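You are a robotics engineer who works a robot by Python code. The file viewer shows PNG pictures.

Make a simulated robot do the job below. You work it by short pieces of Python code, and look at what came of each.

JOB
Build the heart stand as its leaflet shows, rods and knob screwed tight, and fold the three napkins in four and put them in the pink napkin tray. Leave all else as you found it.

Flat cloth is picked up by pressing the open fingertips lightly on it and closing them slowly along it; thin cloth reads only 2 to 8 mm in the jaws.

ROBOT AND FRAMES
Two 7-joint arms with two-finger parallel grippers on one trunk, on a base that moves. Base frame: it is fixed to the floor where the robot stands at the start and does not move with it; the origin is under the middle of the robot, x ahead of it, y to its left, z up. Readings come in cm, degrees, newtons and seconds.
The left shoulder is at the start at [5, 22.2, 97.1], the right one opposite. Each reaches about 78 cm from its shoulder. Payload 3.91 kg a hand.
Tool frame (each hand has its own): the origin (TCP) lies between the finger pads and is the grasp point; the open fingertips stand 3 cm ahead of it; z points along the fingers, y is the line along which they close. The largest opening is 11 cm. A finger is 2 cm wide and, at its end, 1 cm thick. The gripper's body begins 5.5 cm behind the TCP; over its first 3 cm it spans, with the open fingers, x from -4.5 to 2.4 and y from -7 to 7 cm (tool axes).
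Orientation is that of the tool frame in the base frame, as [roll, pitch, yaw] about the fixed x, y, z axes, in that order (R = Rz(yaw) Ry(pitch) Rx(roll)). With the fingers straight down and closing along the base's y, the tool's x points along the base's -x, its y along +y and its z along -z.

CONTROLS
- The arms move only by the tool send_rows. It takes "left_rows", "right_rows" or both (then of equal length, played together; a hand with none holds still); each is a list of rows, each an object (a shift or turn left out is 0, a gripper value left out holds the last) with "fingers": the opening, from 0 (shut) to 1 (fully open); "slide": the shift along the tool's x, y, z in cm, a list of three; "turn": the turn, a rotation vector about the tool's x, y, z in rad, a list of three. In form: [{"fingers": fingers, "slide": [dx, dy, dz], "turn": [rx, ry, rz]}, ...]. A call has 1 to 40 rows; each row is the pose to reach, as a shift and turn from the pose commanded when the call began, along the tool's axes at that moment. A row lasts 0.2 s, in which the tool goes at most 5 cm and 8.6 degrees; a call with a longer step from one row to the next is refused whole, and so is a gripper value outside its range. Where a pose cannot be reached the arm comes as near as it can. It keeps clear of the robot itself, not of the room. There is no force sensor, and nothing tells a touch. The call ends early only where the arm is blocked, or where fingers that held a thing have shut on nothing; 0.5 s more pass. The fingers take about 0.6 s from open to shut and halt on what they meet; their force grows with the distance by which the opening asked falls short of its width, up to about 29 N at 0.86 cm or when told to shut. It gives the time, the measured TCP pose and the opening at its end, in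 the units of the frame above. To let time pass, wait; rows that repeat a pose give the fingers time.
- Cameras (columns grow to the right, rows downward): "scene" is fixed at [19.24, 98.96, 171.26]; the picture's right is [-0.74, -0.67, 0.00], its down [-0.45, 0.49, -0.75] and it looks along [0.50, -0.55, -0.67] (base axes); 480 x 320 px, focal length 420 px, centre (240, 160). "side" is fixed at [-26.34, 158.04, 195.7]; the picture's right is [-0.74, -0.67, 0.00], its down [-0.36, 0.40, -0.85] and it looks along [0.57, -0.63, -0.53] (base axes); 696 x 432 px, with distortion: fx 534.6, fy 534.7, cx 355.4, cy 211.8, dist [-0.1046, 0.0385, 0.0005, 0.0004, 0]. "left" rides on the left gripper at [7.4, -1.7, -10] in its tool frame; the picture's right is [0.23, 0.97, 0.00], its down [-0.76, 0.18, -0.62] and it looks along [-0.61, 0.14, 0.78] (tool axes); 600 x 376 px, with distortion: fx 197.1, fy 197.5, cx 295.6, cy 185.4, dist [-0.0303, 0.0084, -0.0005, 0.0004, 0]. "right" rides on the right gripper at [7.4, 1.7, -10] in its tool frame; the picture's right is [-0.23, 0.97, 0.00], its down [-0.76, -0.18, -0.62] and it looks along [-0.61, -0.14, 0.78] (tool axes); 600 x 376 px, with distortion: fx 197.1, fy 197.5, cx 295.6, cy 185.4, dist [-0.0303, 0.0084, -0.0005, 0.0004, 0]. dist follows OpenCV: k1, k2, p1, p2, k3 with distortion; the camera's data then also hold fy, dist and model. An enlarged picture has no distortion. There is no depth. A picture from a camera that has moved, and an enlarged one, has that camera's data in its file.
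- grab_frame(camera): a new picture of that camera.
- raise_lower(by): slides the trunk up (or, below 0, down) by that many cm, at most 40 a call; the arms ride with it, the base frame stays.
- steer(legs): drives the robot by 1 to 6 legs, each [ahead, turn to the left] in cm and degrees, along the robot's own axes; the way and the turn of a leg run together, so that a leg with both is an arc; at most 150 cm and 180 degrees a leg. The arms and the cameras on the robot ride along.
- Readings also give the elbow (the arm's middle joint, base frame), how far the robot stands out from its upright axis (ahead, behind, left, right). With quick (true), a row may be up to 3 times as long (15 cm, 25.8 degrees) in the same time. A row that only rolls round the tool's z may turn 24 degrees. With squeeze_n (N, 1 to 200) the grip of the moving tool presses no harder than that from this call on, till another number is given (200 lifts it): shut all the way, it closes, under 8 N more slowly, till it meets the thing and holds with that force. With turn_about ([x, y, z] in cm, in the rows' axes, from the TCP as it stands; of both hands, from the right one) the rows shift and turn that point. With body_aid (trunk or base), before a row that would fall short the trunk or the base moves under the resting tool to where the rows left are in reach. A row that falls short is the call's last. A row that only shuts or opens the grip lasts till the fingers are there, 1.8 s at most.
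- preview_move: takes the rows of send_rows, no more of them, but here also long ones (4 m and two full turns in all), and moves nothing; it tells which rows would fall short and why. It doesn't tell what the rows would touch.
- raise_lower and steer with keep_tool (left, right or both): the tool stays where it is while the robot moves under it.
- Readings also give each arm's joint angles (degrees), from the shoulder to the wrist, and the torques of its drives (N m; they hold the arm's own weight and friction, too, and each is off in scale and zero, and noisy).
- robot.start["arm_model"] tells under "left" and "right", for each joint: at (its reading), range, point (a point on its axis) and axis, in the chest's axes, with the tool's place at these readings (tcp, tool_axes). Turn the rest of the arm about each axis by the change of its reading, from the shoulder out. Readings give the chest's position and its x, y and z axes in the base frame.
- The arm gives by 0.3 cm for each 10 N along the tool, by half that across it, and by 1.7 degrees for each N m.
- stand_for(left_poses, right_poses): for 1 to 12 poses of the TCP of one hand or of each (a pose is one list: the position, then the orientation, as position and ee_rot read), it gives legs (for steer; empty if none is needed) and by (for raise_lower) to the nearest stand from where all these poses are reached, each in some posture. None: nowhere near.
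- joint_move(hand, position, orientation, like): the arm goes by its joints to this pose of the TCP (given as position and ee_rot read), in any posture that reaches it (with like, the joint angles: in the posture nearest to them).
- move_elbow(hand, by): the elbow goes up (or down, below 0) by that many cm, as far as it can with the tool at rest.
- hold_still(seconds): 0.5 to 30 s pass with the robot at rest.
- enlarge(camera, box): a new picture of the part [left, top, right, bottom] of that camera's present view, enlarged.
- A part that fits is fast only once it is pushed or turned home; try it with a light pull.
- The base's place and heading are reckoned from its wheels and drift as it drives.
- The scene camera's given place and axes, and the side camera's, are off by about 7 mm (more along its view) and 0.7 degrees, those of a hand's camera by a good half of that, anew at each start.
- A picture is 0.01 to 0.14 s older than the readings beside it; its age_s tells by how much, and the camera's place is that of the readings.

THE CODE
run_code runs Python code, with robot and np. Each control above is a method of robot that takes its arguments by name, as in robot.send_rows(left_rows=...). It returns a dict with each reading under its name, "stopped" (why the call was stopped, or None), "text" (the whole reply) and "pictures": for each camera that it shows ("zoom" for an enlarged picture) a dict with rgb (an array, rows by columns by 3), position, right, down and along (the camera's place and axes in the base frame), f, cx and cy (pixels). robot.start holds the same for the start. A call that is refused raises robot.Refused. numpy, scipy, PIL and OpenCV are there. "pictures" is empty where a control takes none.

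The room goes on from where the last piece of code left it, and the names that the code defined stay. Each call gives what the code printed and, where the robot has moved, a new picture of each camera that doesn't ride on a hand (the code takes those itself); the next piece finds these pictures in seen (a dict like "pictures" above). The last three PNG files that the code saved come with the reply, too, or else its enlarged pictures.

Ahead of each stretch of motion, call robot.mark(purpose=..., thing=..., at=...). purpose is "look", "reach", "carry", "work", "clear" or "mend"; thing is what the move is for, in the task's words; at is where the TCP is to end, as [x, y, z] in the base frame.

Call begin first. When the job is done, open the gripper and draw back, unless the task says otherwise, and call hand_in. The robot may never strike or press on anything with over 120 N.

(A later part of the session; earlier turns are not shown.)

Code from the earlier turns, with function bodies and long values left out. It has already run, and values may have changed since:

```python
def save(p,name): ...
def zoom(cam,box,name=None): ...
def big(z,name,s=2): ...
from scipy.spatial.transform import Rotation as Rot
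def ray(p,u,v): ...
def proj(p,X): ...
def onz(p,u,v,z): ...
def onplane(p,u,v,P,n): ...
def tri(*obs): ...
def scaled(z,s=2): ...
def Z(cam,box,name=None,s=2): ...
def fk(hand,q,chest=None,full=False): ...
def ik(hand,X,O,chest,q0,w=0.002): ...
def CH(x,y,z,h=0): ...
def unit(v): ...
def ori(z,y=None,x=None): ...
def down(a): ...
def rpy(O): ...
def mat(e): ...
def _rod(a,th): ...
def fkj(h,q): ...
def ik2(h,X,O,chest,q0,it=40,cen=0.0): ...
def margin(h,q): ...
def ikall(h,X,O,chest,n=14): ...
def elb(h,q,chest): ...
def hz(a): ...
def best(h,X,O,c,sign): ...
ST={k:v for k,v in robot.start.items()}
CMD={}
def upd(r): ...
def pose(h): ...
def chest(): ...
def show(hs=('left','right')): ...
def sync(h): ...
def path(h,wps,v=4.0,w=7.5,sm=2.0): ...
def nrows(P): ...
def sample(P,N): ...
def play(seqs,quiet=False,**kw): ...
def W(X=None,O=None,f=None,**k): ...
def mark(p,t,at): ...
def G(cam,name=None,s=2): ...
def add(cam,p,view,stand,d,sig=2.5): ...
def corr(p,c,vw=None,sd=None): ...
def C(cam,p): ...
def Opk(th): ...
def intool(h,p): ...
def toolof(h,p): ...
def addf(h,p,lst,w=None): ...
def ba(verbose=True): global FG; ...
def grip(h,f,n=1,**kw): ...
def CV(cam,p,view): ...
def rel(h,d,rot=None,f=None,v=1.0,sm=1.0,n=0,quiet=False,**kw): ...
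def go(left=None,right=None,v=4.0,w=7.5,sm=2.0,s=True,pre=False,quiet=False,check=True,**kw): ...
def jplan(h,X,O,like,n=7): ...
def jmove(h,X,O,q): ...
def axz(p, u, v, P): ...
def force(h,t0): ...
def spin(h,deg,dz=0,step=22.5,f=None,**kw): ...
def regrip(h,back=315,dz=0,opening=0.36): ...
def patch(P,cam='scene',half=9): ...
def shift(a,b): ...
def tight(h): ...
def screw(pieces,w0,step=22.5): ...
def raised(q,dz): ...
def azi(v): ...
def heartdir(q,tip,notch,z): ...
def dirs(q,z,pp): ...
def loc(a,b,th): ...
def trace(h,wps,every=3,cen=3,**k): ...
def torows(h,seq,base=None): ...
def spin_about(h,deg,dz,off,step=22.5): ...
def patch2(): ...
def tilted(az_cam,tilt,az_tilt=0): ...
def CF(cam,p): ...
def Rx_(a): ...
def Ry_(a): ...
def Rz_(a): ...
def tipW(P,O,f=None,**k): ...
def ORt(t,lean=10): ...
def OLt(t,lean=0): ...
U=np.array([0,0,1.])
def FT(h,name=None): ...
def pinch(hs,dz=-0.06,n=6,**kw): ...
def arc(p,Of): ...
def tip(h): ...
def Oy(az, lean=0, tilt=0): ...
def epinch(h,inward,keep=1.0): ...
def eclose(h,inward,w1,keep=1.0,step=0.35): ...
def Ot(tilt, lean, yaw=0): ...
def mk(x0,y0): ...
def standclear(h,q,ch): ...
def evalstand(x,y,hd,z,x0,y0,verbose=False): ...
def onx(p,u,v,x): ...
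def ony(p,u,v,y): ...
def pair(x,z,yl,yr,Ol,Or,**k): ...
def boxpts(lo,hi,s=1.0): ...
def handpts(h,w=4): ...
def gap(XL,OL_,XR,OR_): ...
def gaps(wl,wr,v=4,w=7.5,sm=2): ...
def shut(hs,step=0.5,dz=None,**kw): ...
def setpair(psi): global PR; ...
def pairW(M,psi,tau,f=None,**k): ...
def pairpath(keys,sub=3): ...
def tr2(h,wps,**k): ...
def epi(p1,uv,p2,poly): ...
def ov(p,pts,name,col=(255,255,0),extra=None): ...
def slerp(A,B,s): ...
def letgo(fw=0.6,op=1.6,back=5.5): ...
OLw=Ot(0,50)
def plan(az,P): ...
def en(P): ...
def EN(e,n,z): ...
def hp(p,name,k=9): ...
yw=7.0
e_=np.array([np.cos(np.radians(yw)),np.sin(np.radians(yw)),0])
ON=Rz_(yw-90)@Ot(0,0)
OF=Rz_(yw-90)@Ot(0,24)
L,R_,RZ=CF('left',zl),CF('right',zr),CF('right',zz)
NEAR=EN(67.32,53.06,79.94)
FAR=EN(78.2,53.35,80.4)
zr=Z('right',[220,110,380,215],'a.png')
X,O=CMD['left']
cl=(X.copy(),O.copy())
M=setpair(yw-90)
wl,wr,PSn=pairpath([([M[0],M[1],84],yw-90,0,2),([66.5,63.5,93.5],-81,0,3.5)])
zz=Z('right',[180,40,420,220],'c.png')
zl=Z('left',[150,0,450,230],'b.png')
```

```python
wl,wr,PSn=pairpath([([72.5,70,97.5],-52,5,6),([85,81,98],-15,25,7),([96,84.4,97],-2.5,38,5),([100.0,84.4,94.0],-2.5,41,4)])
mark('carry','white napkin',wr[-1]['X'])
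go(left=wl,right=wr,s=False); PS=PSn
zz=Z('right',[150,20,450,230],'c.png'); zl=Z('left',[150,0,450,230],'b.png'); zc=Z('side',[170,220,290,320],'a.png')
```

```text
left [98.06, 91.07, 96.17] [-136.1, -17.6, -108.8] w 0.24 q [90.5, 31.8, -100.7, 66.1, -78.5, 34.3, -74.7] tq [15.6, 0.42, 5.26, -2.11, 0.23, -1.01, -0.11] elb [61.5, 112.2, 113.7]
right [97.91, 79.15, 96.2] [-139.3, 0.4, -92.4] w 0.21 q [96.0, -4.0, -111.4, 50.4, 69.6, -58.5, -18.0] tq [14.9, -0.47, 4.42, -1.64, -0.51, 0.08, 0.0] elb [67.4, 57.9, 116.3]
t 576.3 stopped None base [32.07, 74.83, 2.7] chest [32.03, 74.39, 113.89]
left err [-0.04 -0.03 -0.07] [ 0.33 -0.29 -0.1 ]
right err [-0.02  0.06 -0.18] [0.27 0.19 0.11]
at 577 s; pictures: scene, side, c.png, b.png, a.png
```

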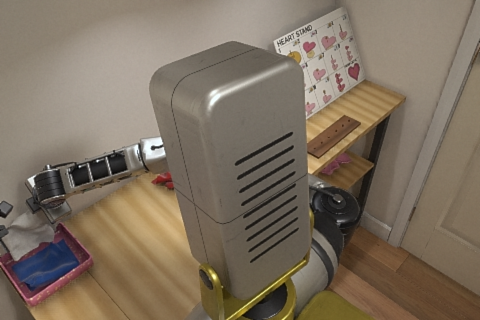

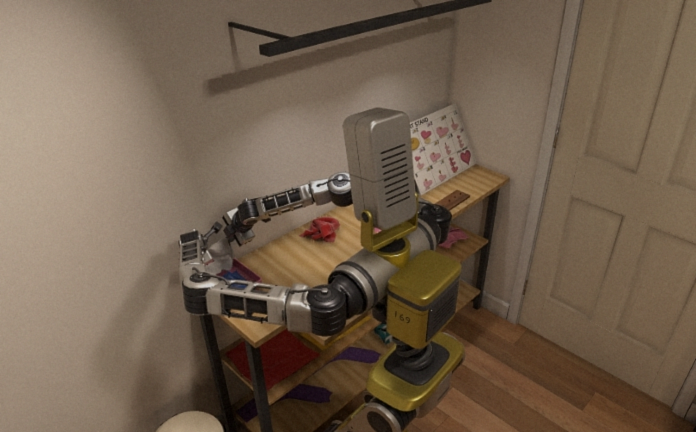

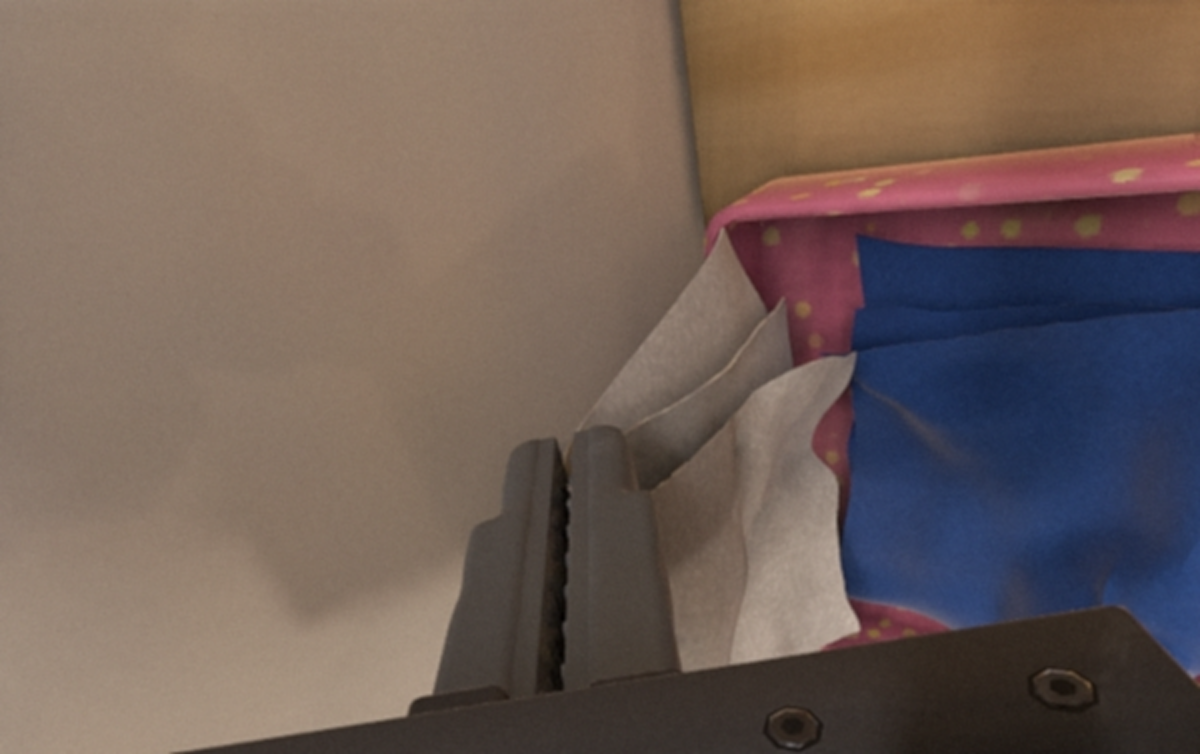

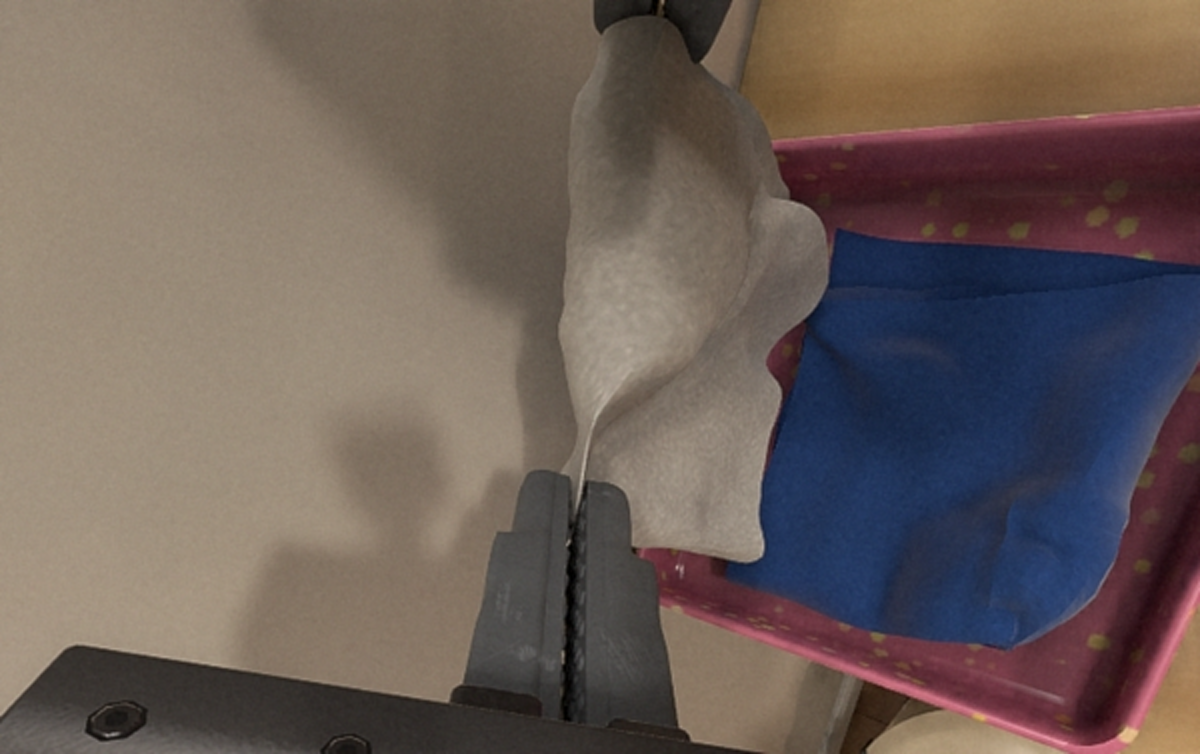

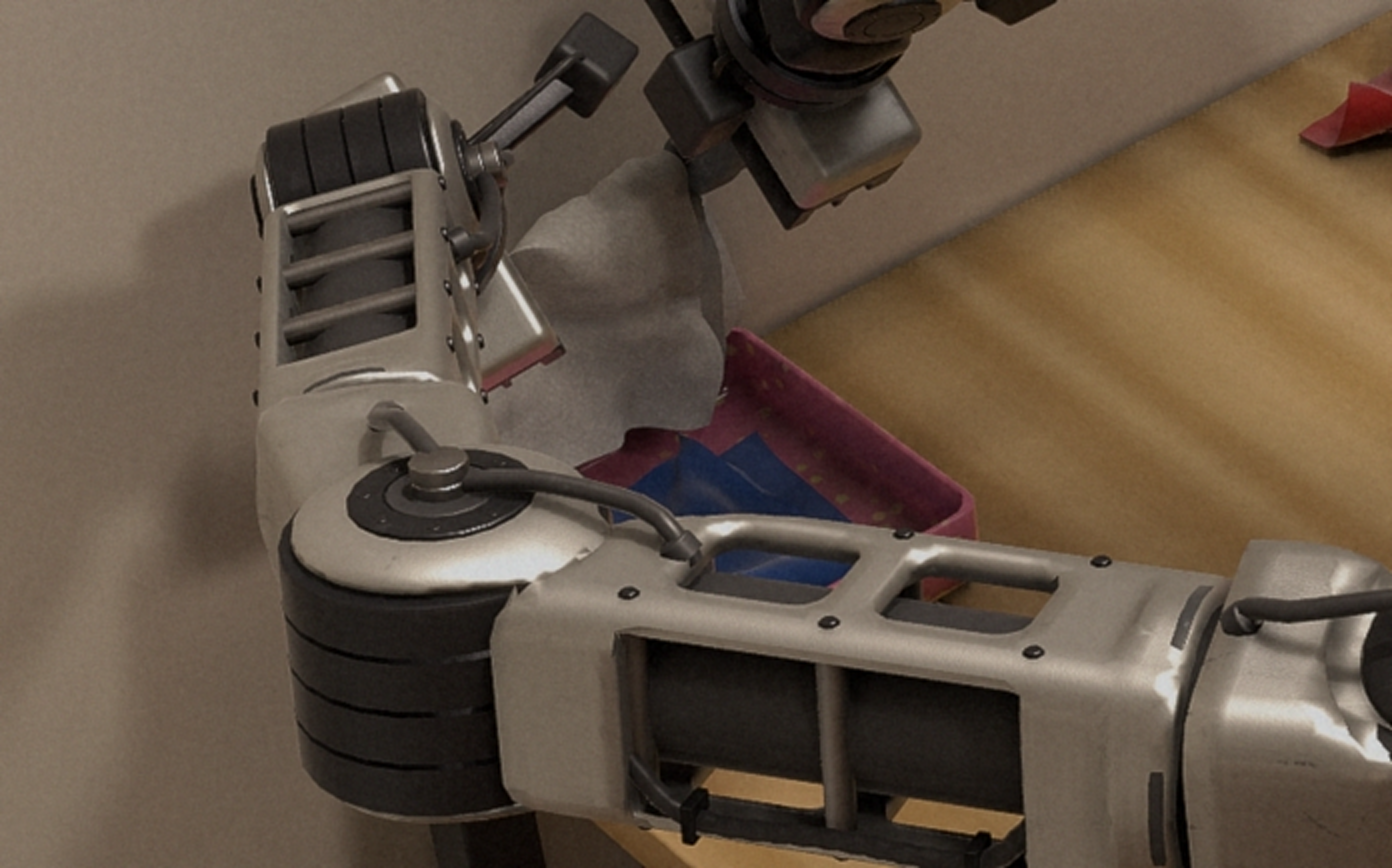

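```python
R_=CF('right',zz); L=CF('left',zl); SD=CF('side',zc)
print(tri((R_,725,230),(SD,743,297)),tri((R_,784,297),(SD,725,393)),tri((R_,856,353),(SD,712,420)),tri((R_,860,630),(L,762,558)),sep='\n')
print(epi(L,(766,362),R_,[(856,353),(812,440),(837,480),(843,580),(860,630)]),epi(L,(827,260),R_,[(856,353),(812,440),(837,480),(843,580),(860,630)]))
print('blue',tri((R_,857,235),(L,837,229)))
```

```text
(array([101.38,  76.8 ,  85.47]), array([0.28, 0.28]))
(array([100.73,  79.21,  82.77]), array([0.34, 0.34]))
(array([98.64, 80.94, 83.27]), array([0.02, 0.02]))
(array([98.06, 90.6 , 84.75]), array([0.03, 0.03]))
(array([100.  ,  83.88,  83.59]), np.float64(0.0), array([814., 443.])) (array([98.27, 80.94, 84.83]), np.float64(0.0), array([844., 377.]))
blue (array([99.68, 78.4 , 80.61]), array([0.04, 0.04]))
at 577 s; pictures: none, as the robot has not moved
```

```python
wl,wr,PSn=pairpath([([101.2,85.2,93.3],-2.5,42,3),([101.1,85.2,91.9],-2.5,42,2),([98,85.3,90.5],-2.5,44,4),([94.3,85.4,87.4],-2.5,46,4),([91.2,85.5,84.2],-2.5,46,4)])
mark('carry','white napkin into the pink tray',wr[-1]['X'])
go(left=wl,right=wr,s=False,sm=0.6); PS=PSn
zz=Z('right',[150,20,450,230],'c.png'); zl=Z('left',[150,0,450,230],'b.png'); zc=Z('side',[170,220,290,320],'a.png')
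```

```text
left [89.12, 92.19, 86.24] [-131.0, -16.7, -110.2] w 0.24 q [81.6, 45.1, -107.9, 90.6, -125.3, 17.8, -34.1] tq [13.06, 1.59, 5.25, -0.5, -0.16, -0.75, -0.02] elb [56.9, 117.7, 110.0]
right [88.93, 80.27, 86.26] [-134.3, 0.2, -92.4] w 0.21 q [92.0, -2.5, -122.4, 75.0, 48.6, -61.6, 16.6] tq [12.68, -1.28, 5.5, -1.13, -0.48, -0.11, -0.05] elb [67.6, 56.9, 113.8]
t 580.6 stopped None base [32.07, 74.83, 2.7] chest [32.04, 74.38, 113.87]
left err [ 0.01 -0.02 -0.  ] [-0.23 -0.19  0.01]
right err [-0.    0.07 -0.15] [0.07 0.2  0.1 ]
at 581 s; pictures: scene, side, c.png, b.png, a.png
```

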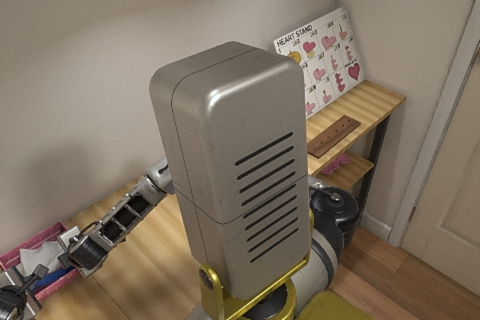

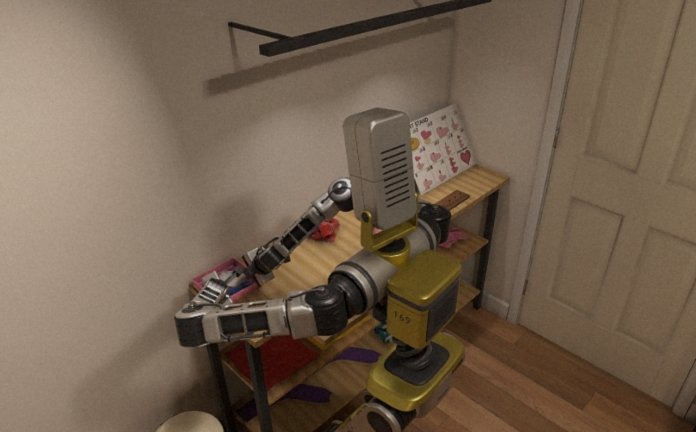

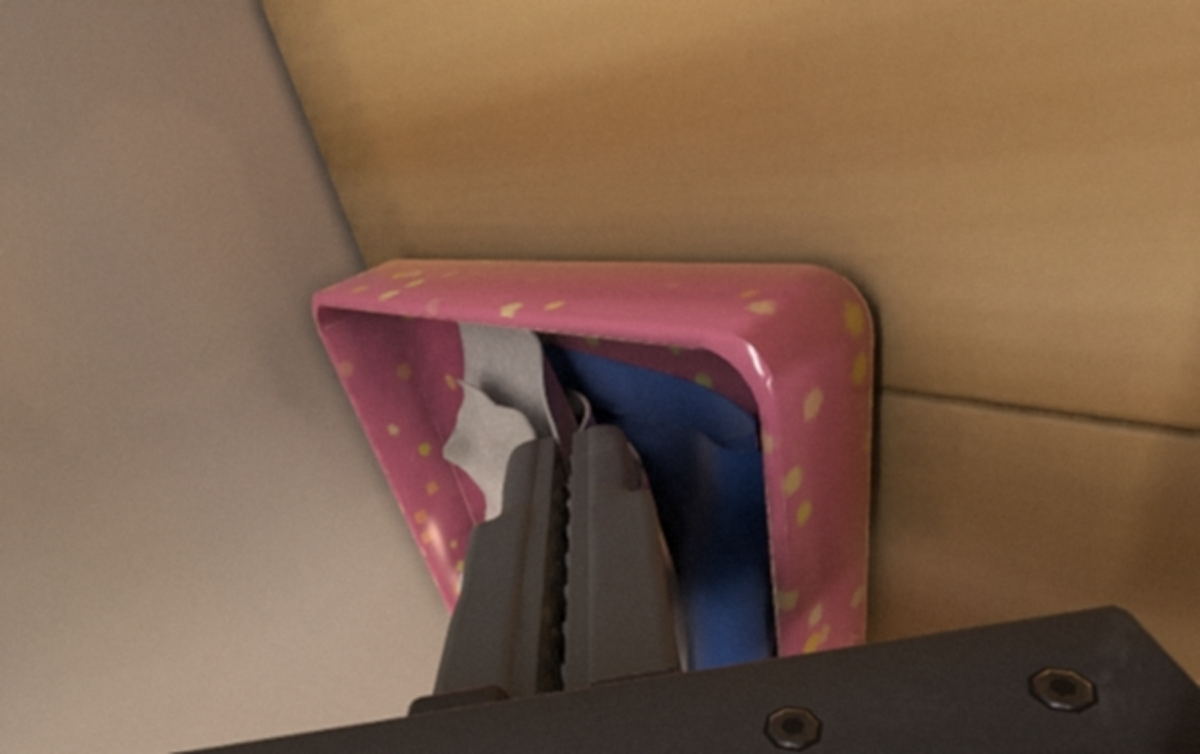

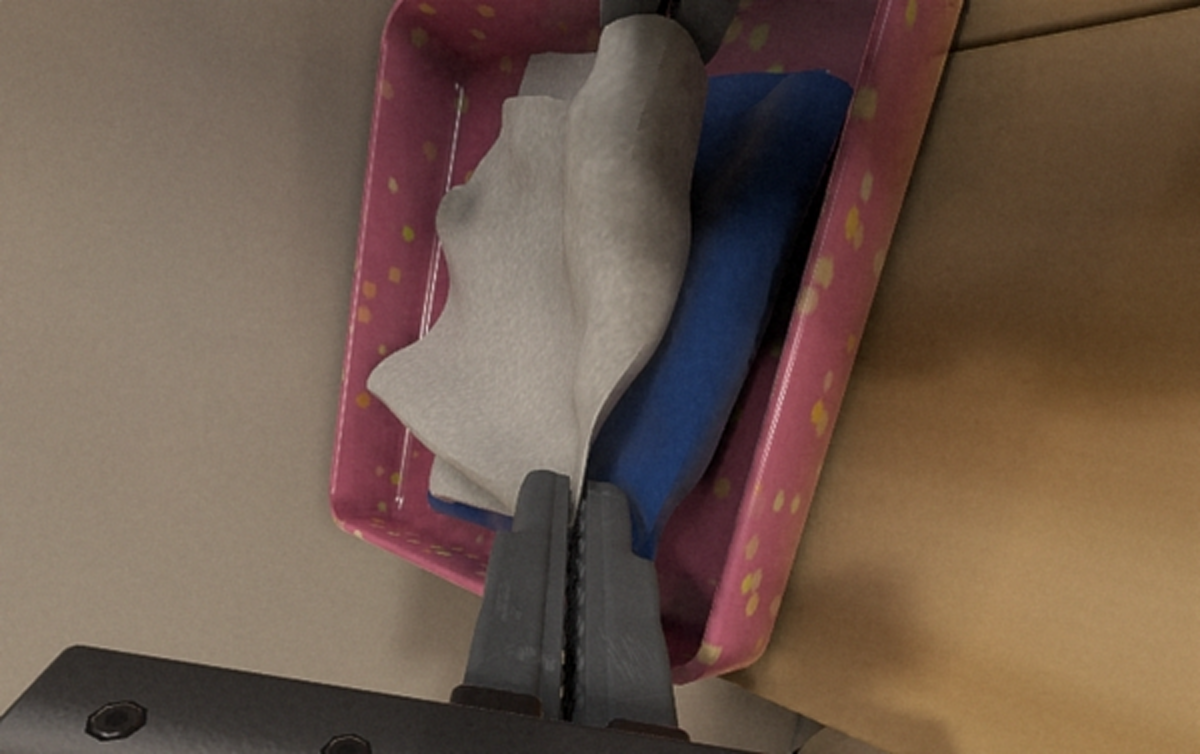

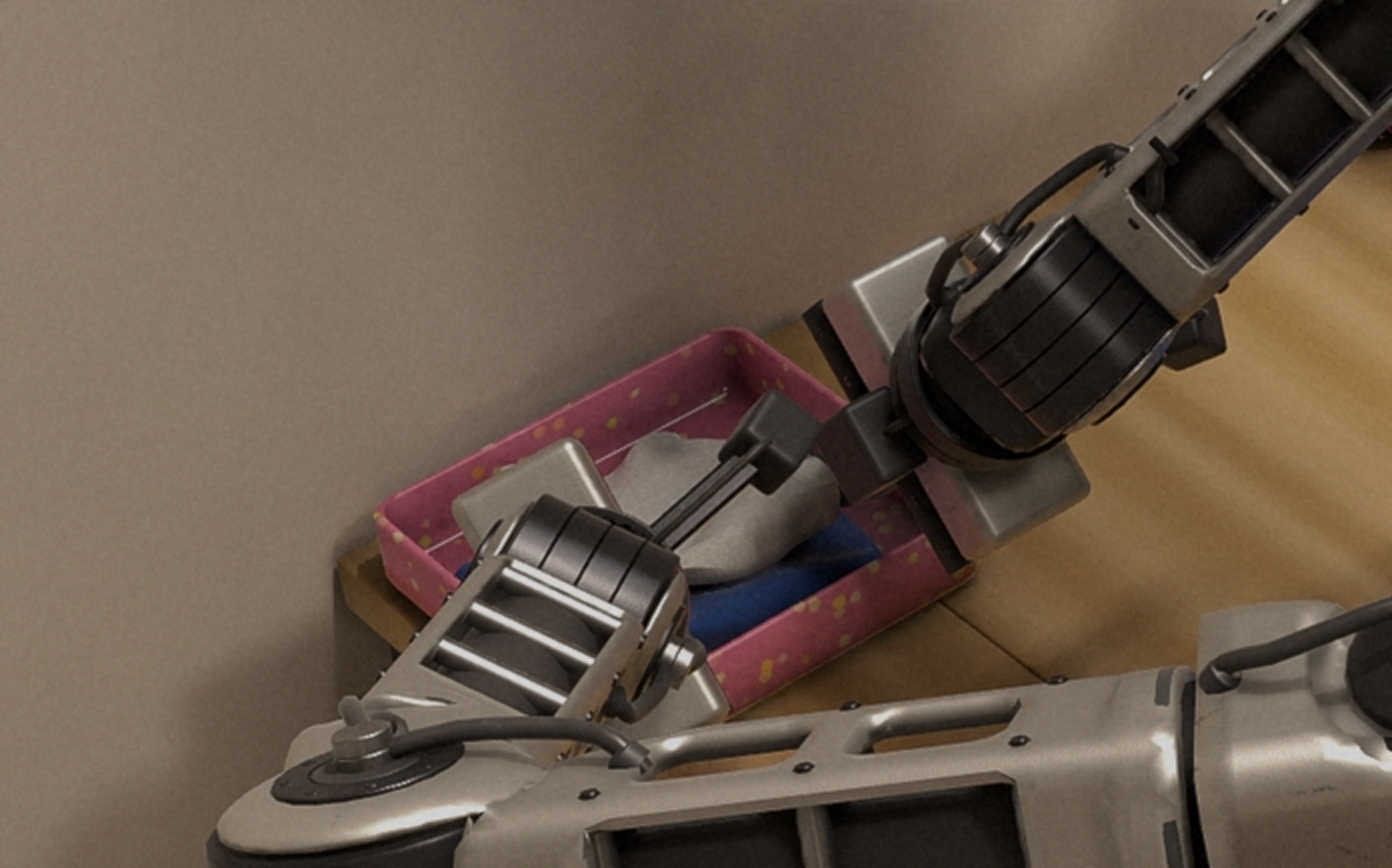

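```python
wl,wr,PSn=pairpath([([90.2,85.5,83.3],-2.5,46,2)],sub=1)
keep=dict(CMD); 
for h,w_ in(('left',wl[-1]),('right',wr[-1])): CMD[h]=(w_['X'],w_['O'])
o=letgo(fw=0.0); CMD.update(keep)
for h,w0 in(('left',wl),('right',wr)):
    w_=o[h][-1]; o[h]=w0+o[h][1:]+[W(w_['X']+[0,0,3.5],w_['O'],2.6/11,n=2)]
mark('clear','white napkin',o['right'][-1]['X'])
go(left=o['left'],right=o['right'],s=False,sm=0.3)
zz=Z('right',[230,60,390,220],'c.png'); zl=Z('left',[220,20,400,200],'b.png'); zc=Z('side',[290,205,350,255],'a.png')
```

```text
left [84.94, 94.54, 92.71] [-131.1, -16.6, -110.2] w 2.64 q [89.3, 57.0, -106.8, 106.1, -119.2, 25.1, -38.5] tq [12.13, 1.18, 5.54, -0.69, -0.29, -0.74, -0.01] elb [52.5, 121.6, 113.1]
right [84.45, 80.35, 93.16] [-134.4, 0.3, -92.3] w 2.64 q [101.5, 1.4, -117.1, 90.9, 53.3, -71.0, 19.2] tq [12.36, 0.41, 5.91, -1.34, -0.53, -0.2, -0.07] elb [67.4, 55.0, 118.9]
t 584.1 stopped None base [32.07, 74.83, 2.7] chest [32.04, 74.4, 113.86]
left err [-0.1  -0.04 -0.08] [-0.1  -0.14 -0.02]
right err [ 0.01  0.01 -0.15] [0.17 0.29 0.2 ]
at 584 s; pictures: scene, side, c.png, b.png, a.png
```

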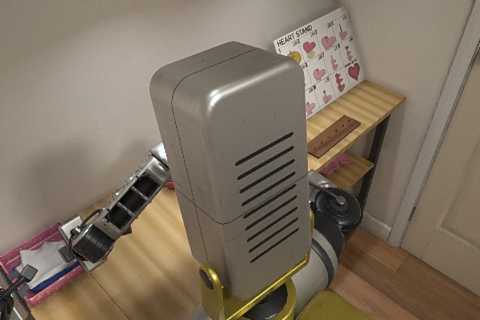

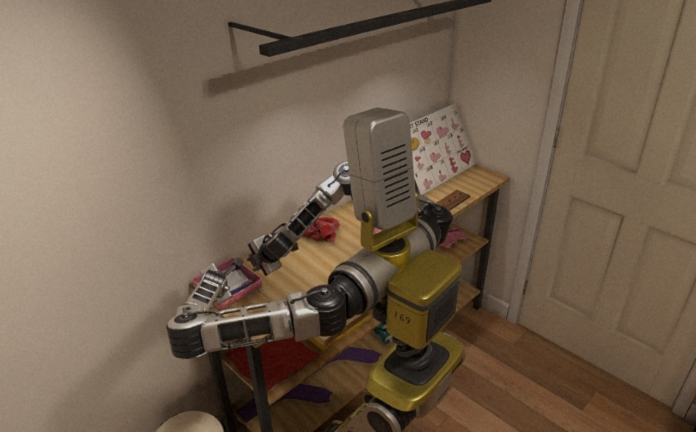

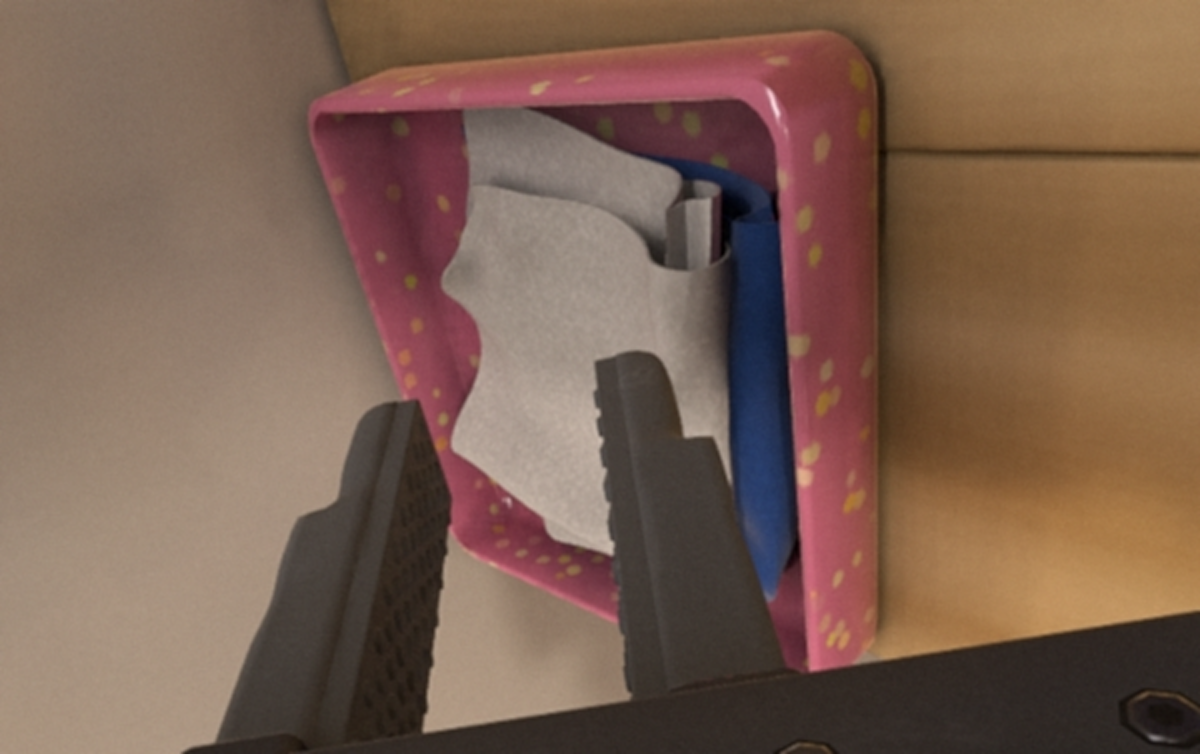

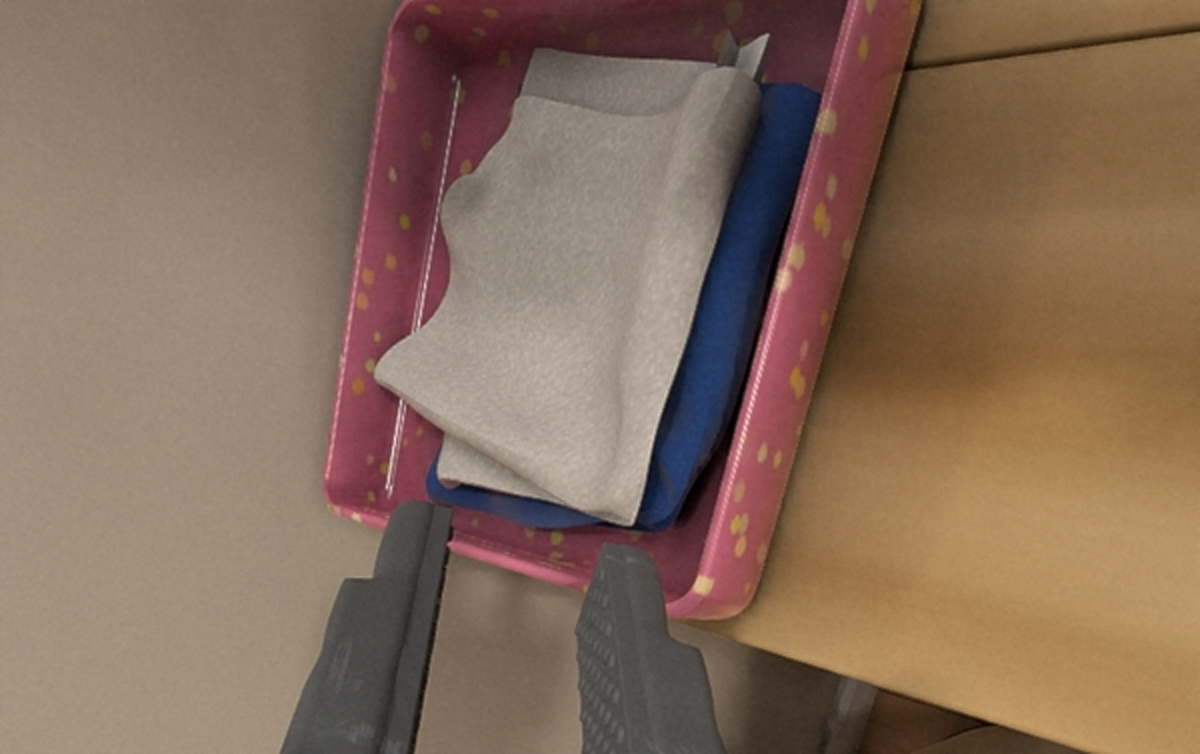

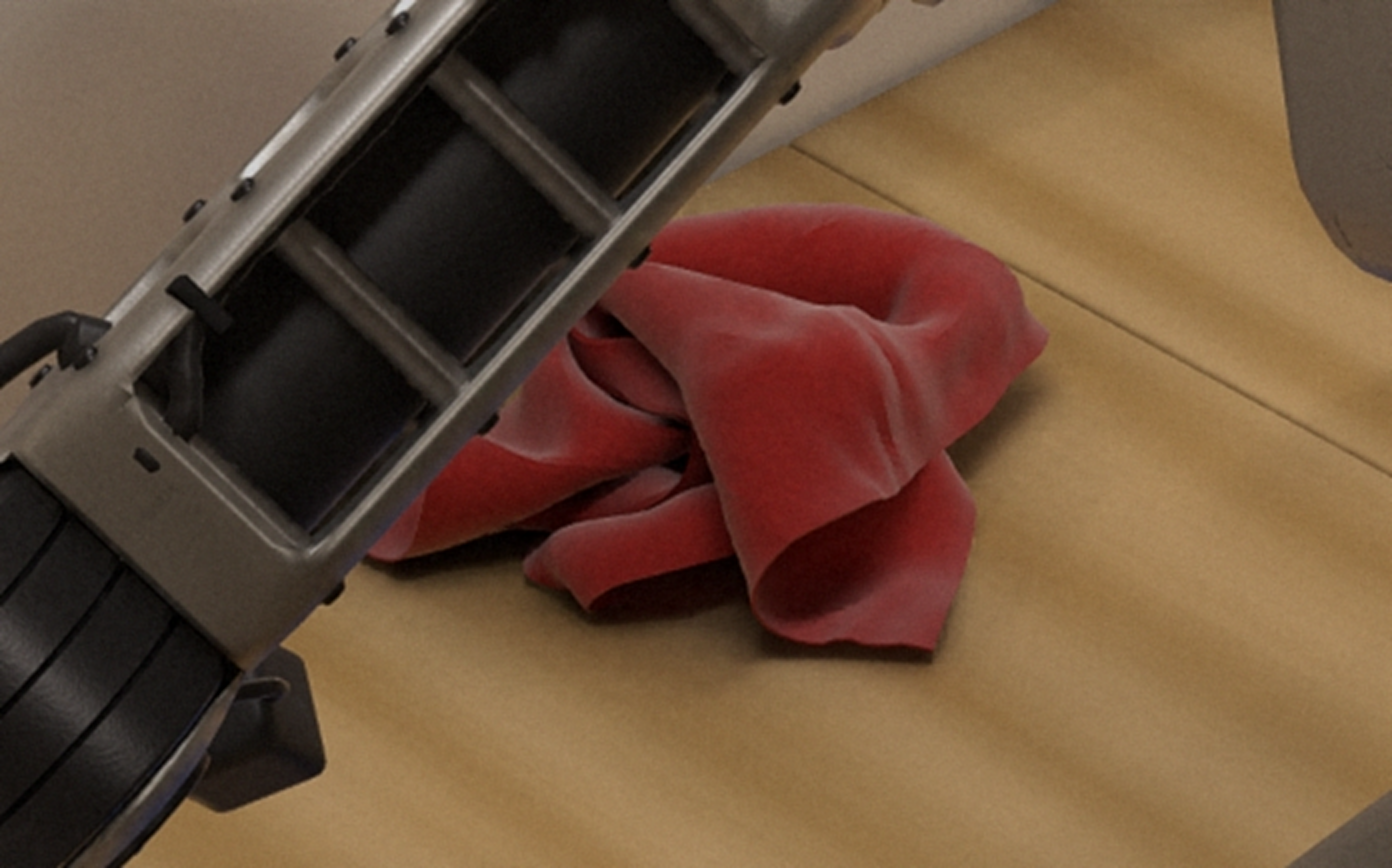

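```python
R_=CF('right',zz); L=CF('left',zl); SD=CF('side',zc)
for nm,a_,b_ in [('top corner',(470,184),(520,96)),('crease top',(451,443),(374,374)),('crease bottom',(548,532),(439,478)),('bump',(441,283),(441,215)),('ridge inner',(720,186),(770,33)),('ridge2',(668,210),(727,30)),('ridge outer',(700,268),(735,70))]: print(nm,tri((R_,*a_),(L,*b_)))
print(onz(L,536,48,81).round(1),onz(L,632,526,82.5).round(1))
for uv in [(933,652),(975,510),(800,640),(755,600),(590,610),(375,558),(1047,340)]: print(uv,onz(SD,*uv,80.5).round(1))
```

```text
top corner (array([98.  , 79.46, 82.04]), array([0.1, 0.1]))
crease top (array([102.17,  88.34,  83.02]), array([0.09, 0.09]))
crease bottom (array([98.47, 91.54, 82.58]), array([0.13, 0.13]))
bump (array([101.17,  82.66,  81.89]), array([0.13, 0.13]))
ridge inner (array([89.15, 79.49, 82.28]), array([0.02, 0.02]))
ridge2 (array([89.91, 79.69, 83.13]), array([0.02, 0.02]))
ridge outer (array([89.15, 80.86, 83.4 ]), array([0.07, 0.07]))
[98.6 77.5 81. ] [90.1 91.9 82.5]
(933, 652) [86.3 43.7 80.5]
(975, 510) [89.4 39.3 80.5]
(800, 640) [88.8 45.3 80.5]
(755, 600) [90.5 44.9 80.5]
(590, 610) [92.9 47.5 80.5]
(375, 558) [97.8 49.3 80.5]
(1047, 340) [92.9 33.3 80.5]
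at 584 s; pictures: none, as the robot has not moved
```

```python
OA=down(125); 
wr=[tipW([86,66,93],Rz_(-45)@Ot(20,0)),tipW([87.5,50,88],down(170)),tipW([88.0,43.5,84.5],OA,2.7/11)]
wl=[tipW([82,86,96],Ot(20,35)),tipW([72,80,99],OLw,2.4/11,n=10)]
go(left=wl,right=wr,pre=True); tr2('right',wr); gaps(wl,wr); trace('right',wr+[tipW([88,43.5,80],OA)],every=3); tr2('right',wr+[tipW([88,43.5,80],OA)])
```

```text
23 rows: every row is in reach
right stand clearance 6.0 end q [  88.   45. -101.   66.   94.  -78.   79.] 0.0
gaps [np.float64(4.5), np.float64(4.7), np.float64(4.6), np.float64(4.6), np.float64(5.0), np.float64(5.6), np.float64(6.5), np.float64(8.2), np.float64(10.3), np.float64(12.9), np.float64(15.5), np.float64(17.9), np.float64(20.1), np.float64(22.0), np.float64(24.0), np.float64(25.8), np.float64(25.8), np.float64(25.4), np.float64(25.4), np.float64(25.6), np.float64(26.1), np.float64(26.7), np.float64(27.0)]
1 [84.48 79.8  93.27] [ 101.    2. -116.   91.   54.  -72.   19.] 0.0 [ 68.  54. 119.]
4 [84.81 74.33 94.34] [ 100.   10. -110.   90.   66.  -79.   20.] 0.0 [ 68.  51. 118.]
7 [85.19 68.25 95.49] [ 100.   17. -105.   85.   79.  -86.   22.] 0.0 [ 67.  47. 118.]
10 [85.9  62.   94.46] [  98.   25. -104.   82.   85.  -86.   30.] 0.0 [ 66.  43. 117.]
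13 [86.74 55.68 92.64] [  95.   34. -103.   78.   90.  -83.   38.] 0.0 [ 65.  39. 116.]
16 [87.49 49.84 90.83] [  92.   41. -101.   73.   94.  -81.   47.] 0.0 [ 63.  36. 114.]
19 [87.77 46.5  89.11] [  90.   44. -102.   70.   94.  -79.   63.] 0.0 [ 62.  35. 113.]
22 [87.98 43.72 86.15] [  86.   45. -102.   66.   93.  -76.   78.] 0.0 [ 62.  34. 112.]
24 [88.  43.5 83. ] [  83.   43. -102.   63.   93.  -73.   78.] 0.0 [ 62.  35. 110.]
right stand clearance 5.2 end q [  83.   43. -102.   63.   93.  -73.   78.] 0.0
at 584 s; pictures: scene, side
```

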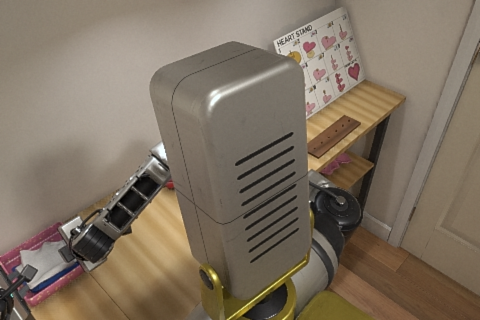

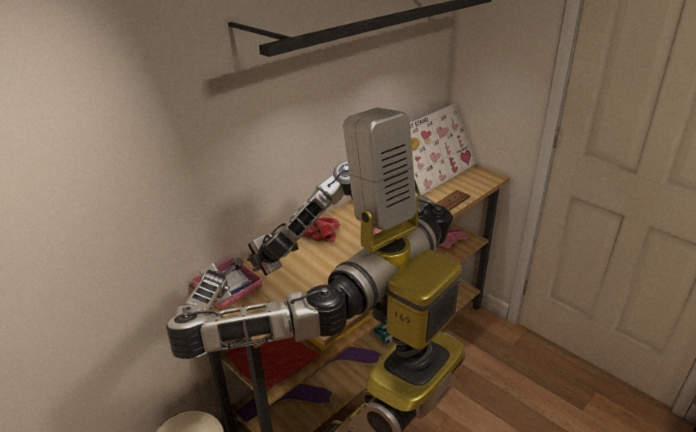

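```python
wr[-1]=tipW([87.3,43.8,86.5],OA,2.7/11); wr[1]=tipW([87,51,90],down(170))
mark('reach','red napkin, corner',[88,43.5,83])
go(left=wl,right=wr)
zr=Z('right',[200,60,440,220],'c.png'); zs=Z('side',[295,205,355,255],'a.png'); zt=Z('side',[185,250,270,315],'b.png')
```

```text
left [72.06, 82.28, 100.91] [179.8, -49.7, -89.7] w 2.34 q [95.5, 51.4, -97.9, 111.8, -53.3, 46.3, -48.1] tq [12.04, 0.23, 4.94, -1.39, 0.33, -0.79, -0.05] elb [54.8, 119.8, 115.5]
right [87.22, 43.82, 89.53] [-180.0, -0.1, 124.8] w 2.64 q [93.0, 46.6, -105.9, 70.6, 96.7, -77.8, 81.1] tq [13.22, -0.87, 6.15, 0.16, 0.06, -0.13, -0.09] elb [61.0, 33.3, 114.4]
t 589.2 stopped None base [32.07, 74.83, 2.7] chest [32.04, 74.39, 113.79]
left err [ 0.06 -0.02 -0.02] [0.3  0.13 0.15]
right err [-0.08  0.02  0.03] [ 0.08  0.06 -0.2 ]
at 589 s; pictures: scene, side, c.png, a.png, b.png
```

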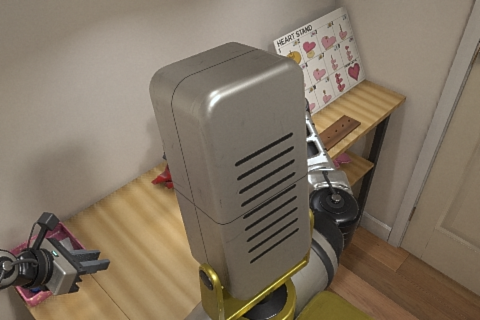

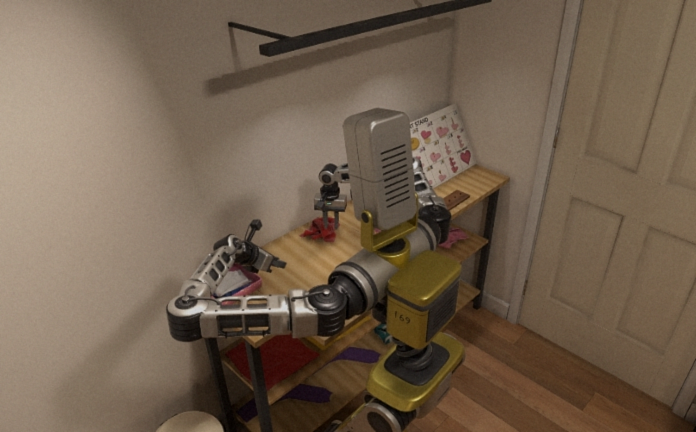

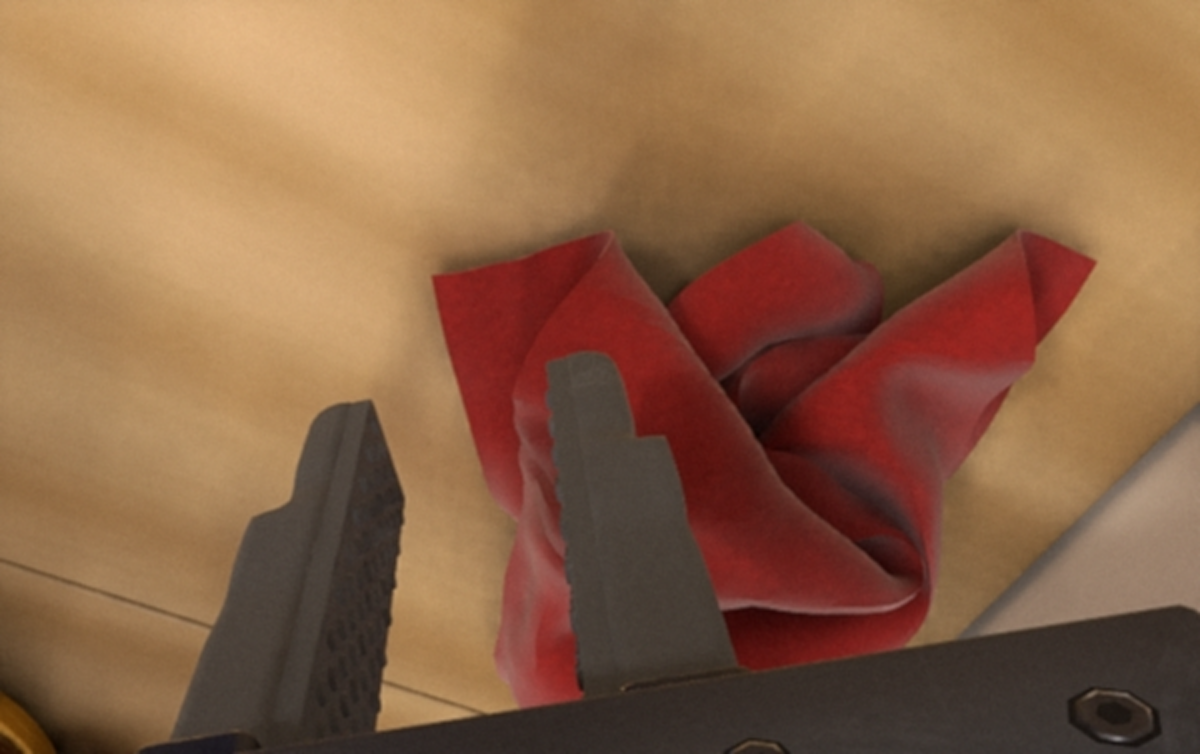

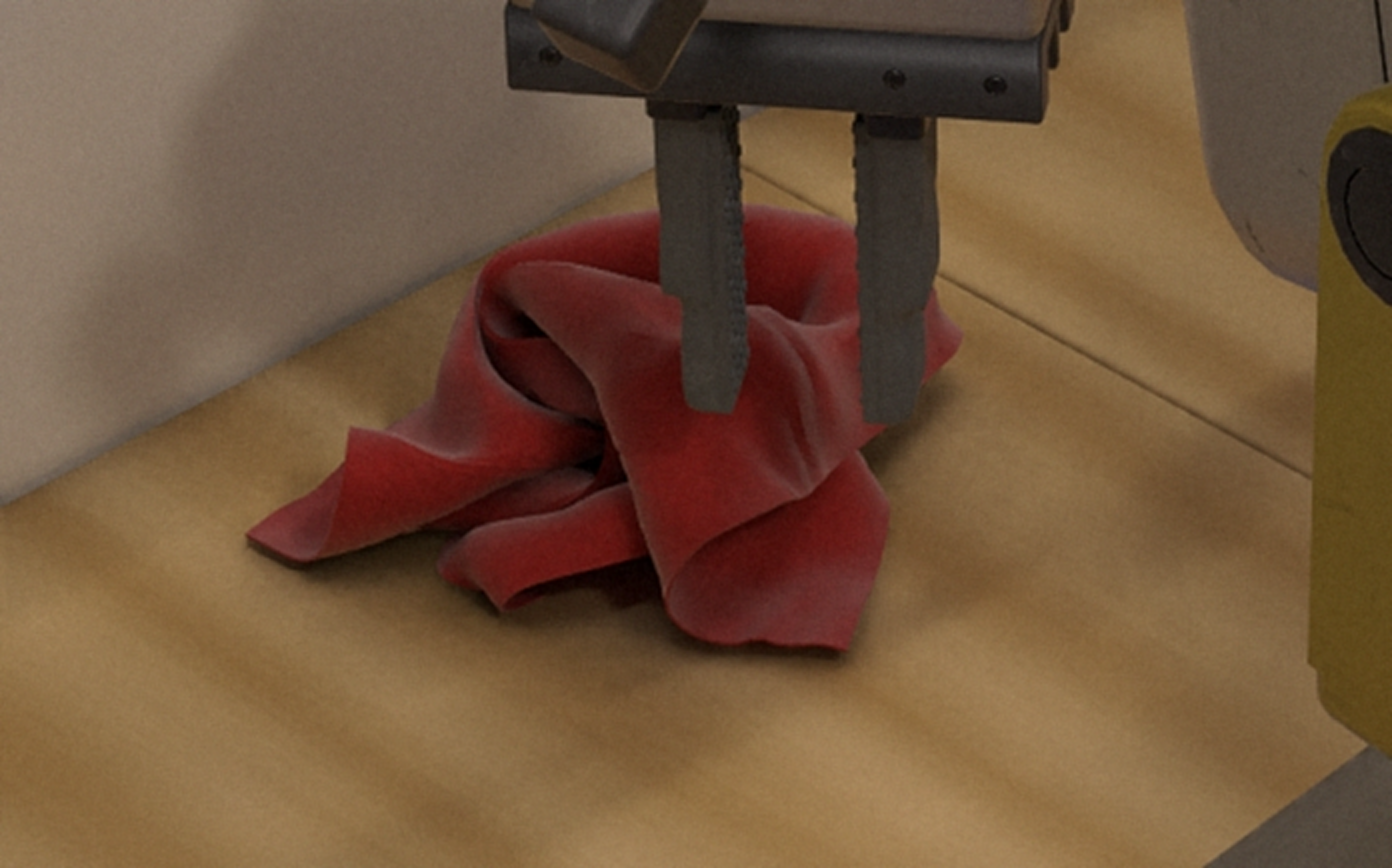

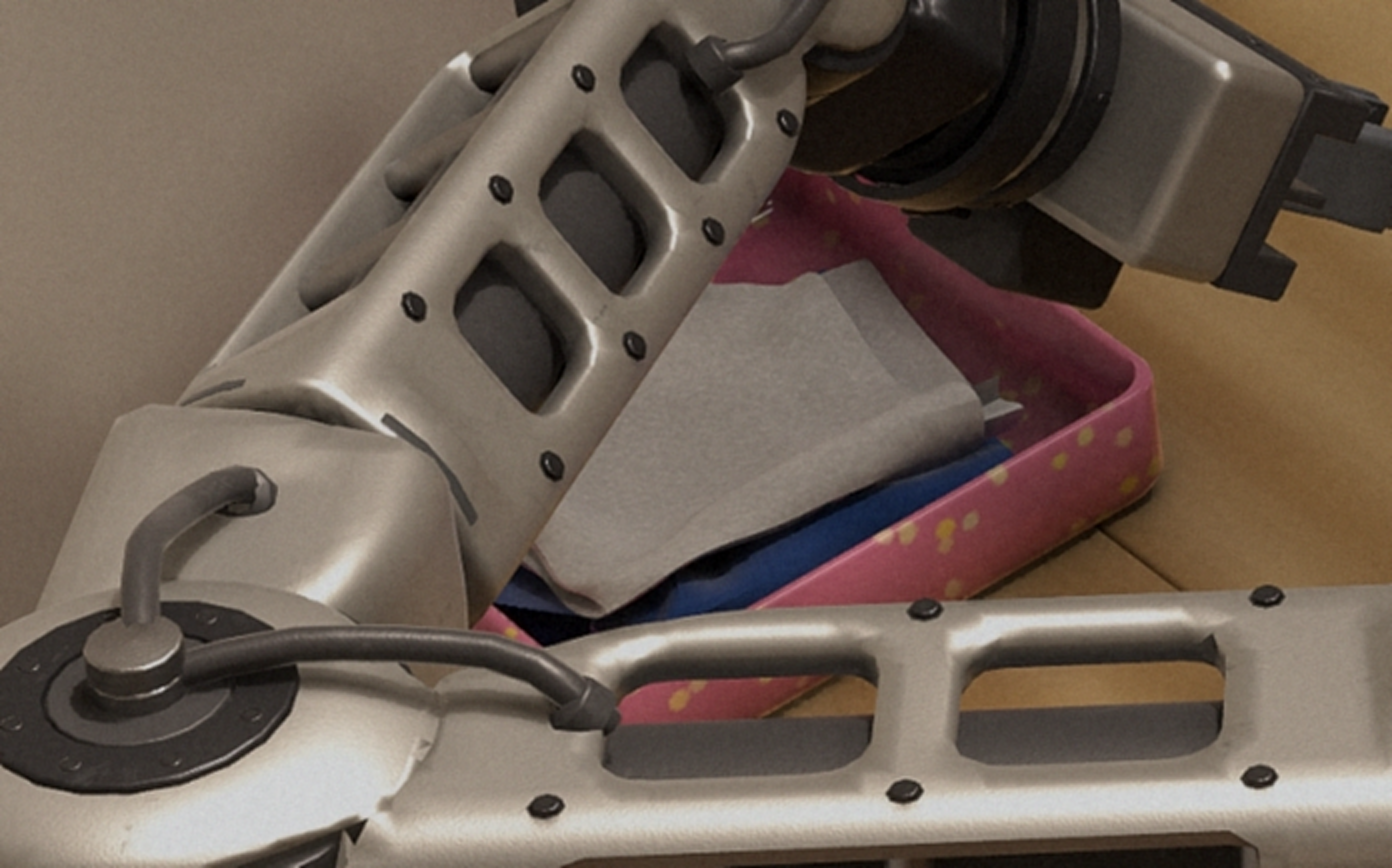

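```python
R_=CF('right',zr); SD=CF('side',zs)
A0,e0=tri((R_,434,276),(SD,848,651)); print(A0,e0)
up=[(668,600),(680,565),(720,535),(800,495),(860,452),(885,428)]
for uv in [(610,235),(585,272),(555,312),(525,360),(515,400),(520,470)]: print('up',uv,epi(R_,uv,SD,up))
for uv in [(460,400),(490,490)]: print('e1',epi(R_,uv,SD,[(848,651),(890,520),(862,455)]))
for uv in [(500,262),(550,248),(600,233)]: print('e2',epi(R_,uv,SD,[(848,651),(760,643),(700,640),(668,605)]))
print('far corner',tri((R_,1096,262),(SD,247,538)),tri((R_,1034,360),(SD,350,428)))
```

```text
[86.21 43.88 80.65] [0.08 0.08]
up (610, 235) (array([88.96, 46.41, 82.04]), np.float64(0.02), array([668., 600.]))
up (585, 272) (array([88.59, 45.93, 83.14]), np.float64(0.0), array([694., 555.]))
up (555, 312) (array([88.32, 45.15, 83.48]), np.float64(0.0), array([728., 531.]))
up (525, 360) (array([88.18, 44.1 , 83.51]), np.float64(0.01), array([767., 512.]))
up (515, 400) (array([88.37, 43.13, 83.27]), np.float64(0.02), array([794., 498.]))
up (520, 470) (array([89.35, 41.23, 82.39]), np.float64(0.0), array([825., 477.]))
e1 (array([87.8 , 41.43, 80.54]), np.float64(0.0), array([871., 579.]))
e1 (array([89.44, 39.24, 80.25]), np.float64(0.02), array([889., 518.]))
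e2 (array([87.41, 44.77, 80.75]), np.float64(0.0), array([775., 644.]))
e2 (array([88.25, 45.44, 80.79]), np.float64(0.01), array([725., 641.]))
e2 (array([88.85, 46.31, 81.72]), np.float64(0.0), array([675., 612.]))
far corner (array([99.07, 49.4 , 80.47]), array([0., 0.])) (array([97.35, 47.69, 83.28]), array([0.03, 0.03]))
at 589 s; pictures: none, as the robot has not moved
```

```python
u1=np.array([np.cos(np.radians(-55)),np.sin(np.radians(-55)),0]); u2=np.array([-u1[1],u1[0],0])
Pv=A0+0.1*u2+1.2*u1; Pv[2]=79.95
def pv(th,w,off=np.zeros(3),**k):
    O=Rot.from_rotvec(np.radians(th)*np.cross(-U,u2)).as_matrix()@OA; yv=O[:,1]*np.sign(O[:,1]@u2)
    return tipW(Pv+off+yv*(w/2+1),O,w/11,**k)
print(pv(15,0)['O'][:,2],u2)
for th in (10,15):
    wr=[pv(th*0.7,0,-1.3*u2+4.5*U,n=3),pv(th,0,-1.2*u2+1.5*U,n=3),pv(th,0,1.0*U,n=2),pv(th,0,n=2),pv(th*0.8,1.3,n=3),pv(th*0.4,2.5,n=3),pv(0,2.6,n=3)]
    tr2('right',wr)
q=np.array(ST['right_joint angles']); print(standclear('right',q,chest()))
```

```text
[ 0.21  0.15 -0.97] [0.82 0.57 0.  ]
right stand clearance 3.3 end q [ 81.  41. -99.  60.  92. -74.  77.] 0.0
right stand clearance 2.5 end q [ 81.  41. -99.  60.  92. -74.  77.] 0.0
6.547401536827648
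at 589 s; pictures: none, as the robot has not moved
```

```python
mark('reach','red napkin, corner',Pv+3*U)
upd(robot.move_elbow(hand='right',by=5)); show('right'); print(standclear('right',np.array(ST['right_joint angles']),chest()))
th=12
wr=[pv(th*0.7,0,-1.3*u2+4.5*U,n=4),pv(th,0,-1.2*u2+1.6*U,n=3)]
go(right=wr,sm=0.5); print(standclear('right',np.array(ST['right_joint angles']),chest()))
a=FT('right','a.png'); zs=Z('side',[305,215,345,250],'b.png')
```

```text
right [87.24, 43.86, 89.6] [179.9, 0.0, 124.9] w 2.64 q [107.0, 41.0, -132.3, 70.6, 114.2, -66.3, 77.7] tq [11.83, -2.12, 5.53, -2.15, 0.0, -0.09, -0.04] elb [61.9, 35.2, 119.4]
t 590.3 stopped None base [32.07, 74.83, 2.7] chest [32.03, 74.4, 113.8]
6.5643510586956655
right [86.29, 42.49, 84.67] [168.1, 0.0, 125.0] w 0.0 q [96.7, 53.1, -121.6, 79.0, 102.1, -53.5, 79.3] tq [11.41, -1.64, 5.35, -0.64, 0.1, 0.14, 0.0] elb [58.5, 30.7, 115.0]
t 592.3 stopped None base [32.07, 74.83, 2.7] chest [32.04, 74.4, 113.8]
right err [ 0.01  0.02 -0.02] [-0.06  0.08 -0.  ]
3.6576632869831
at 592 s; pictures: scene, side, a.png, b.png
```

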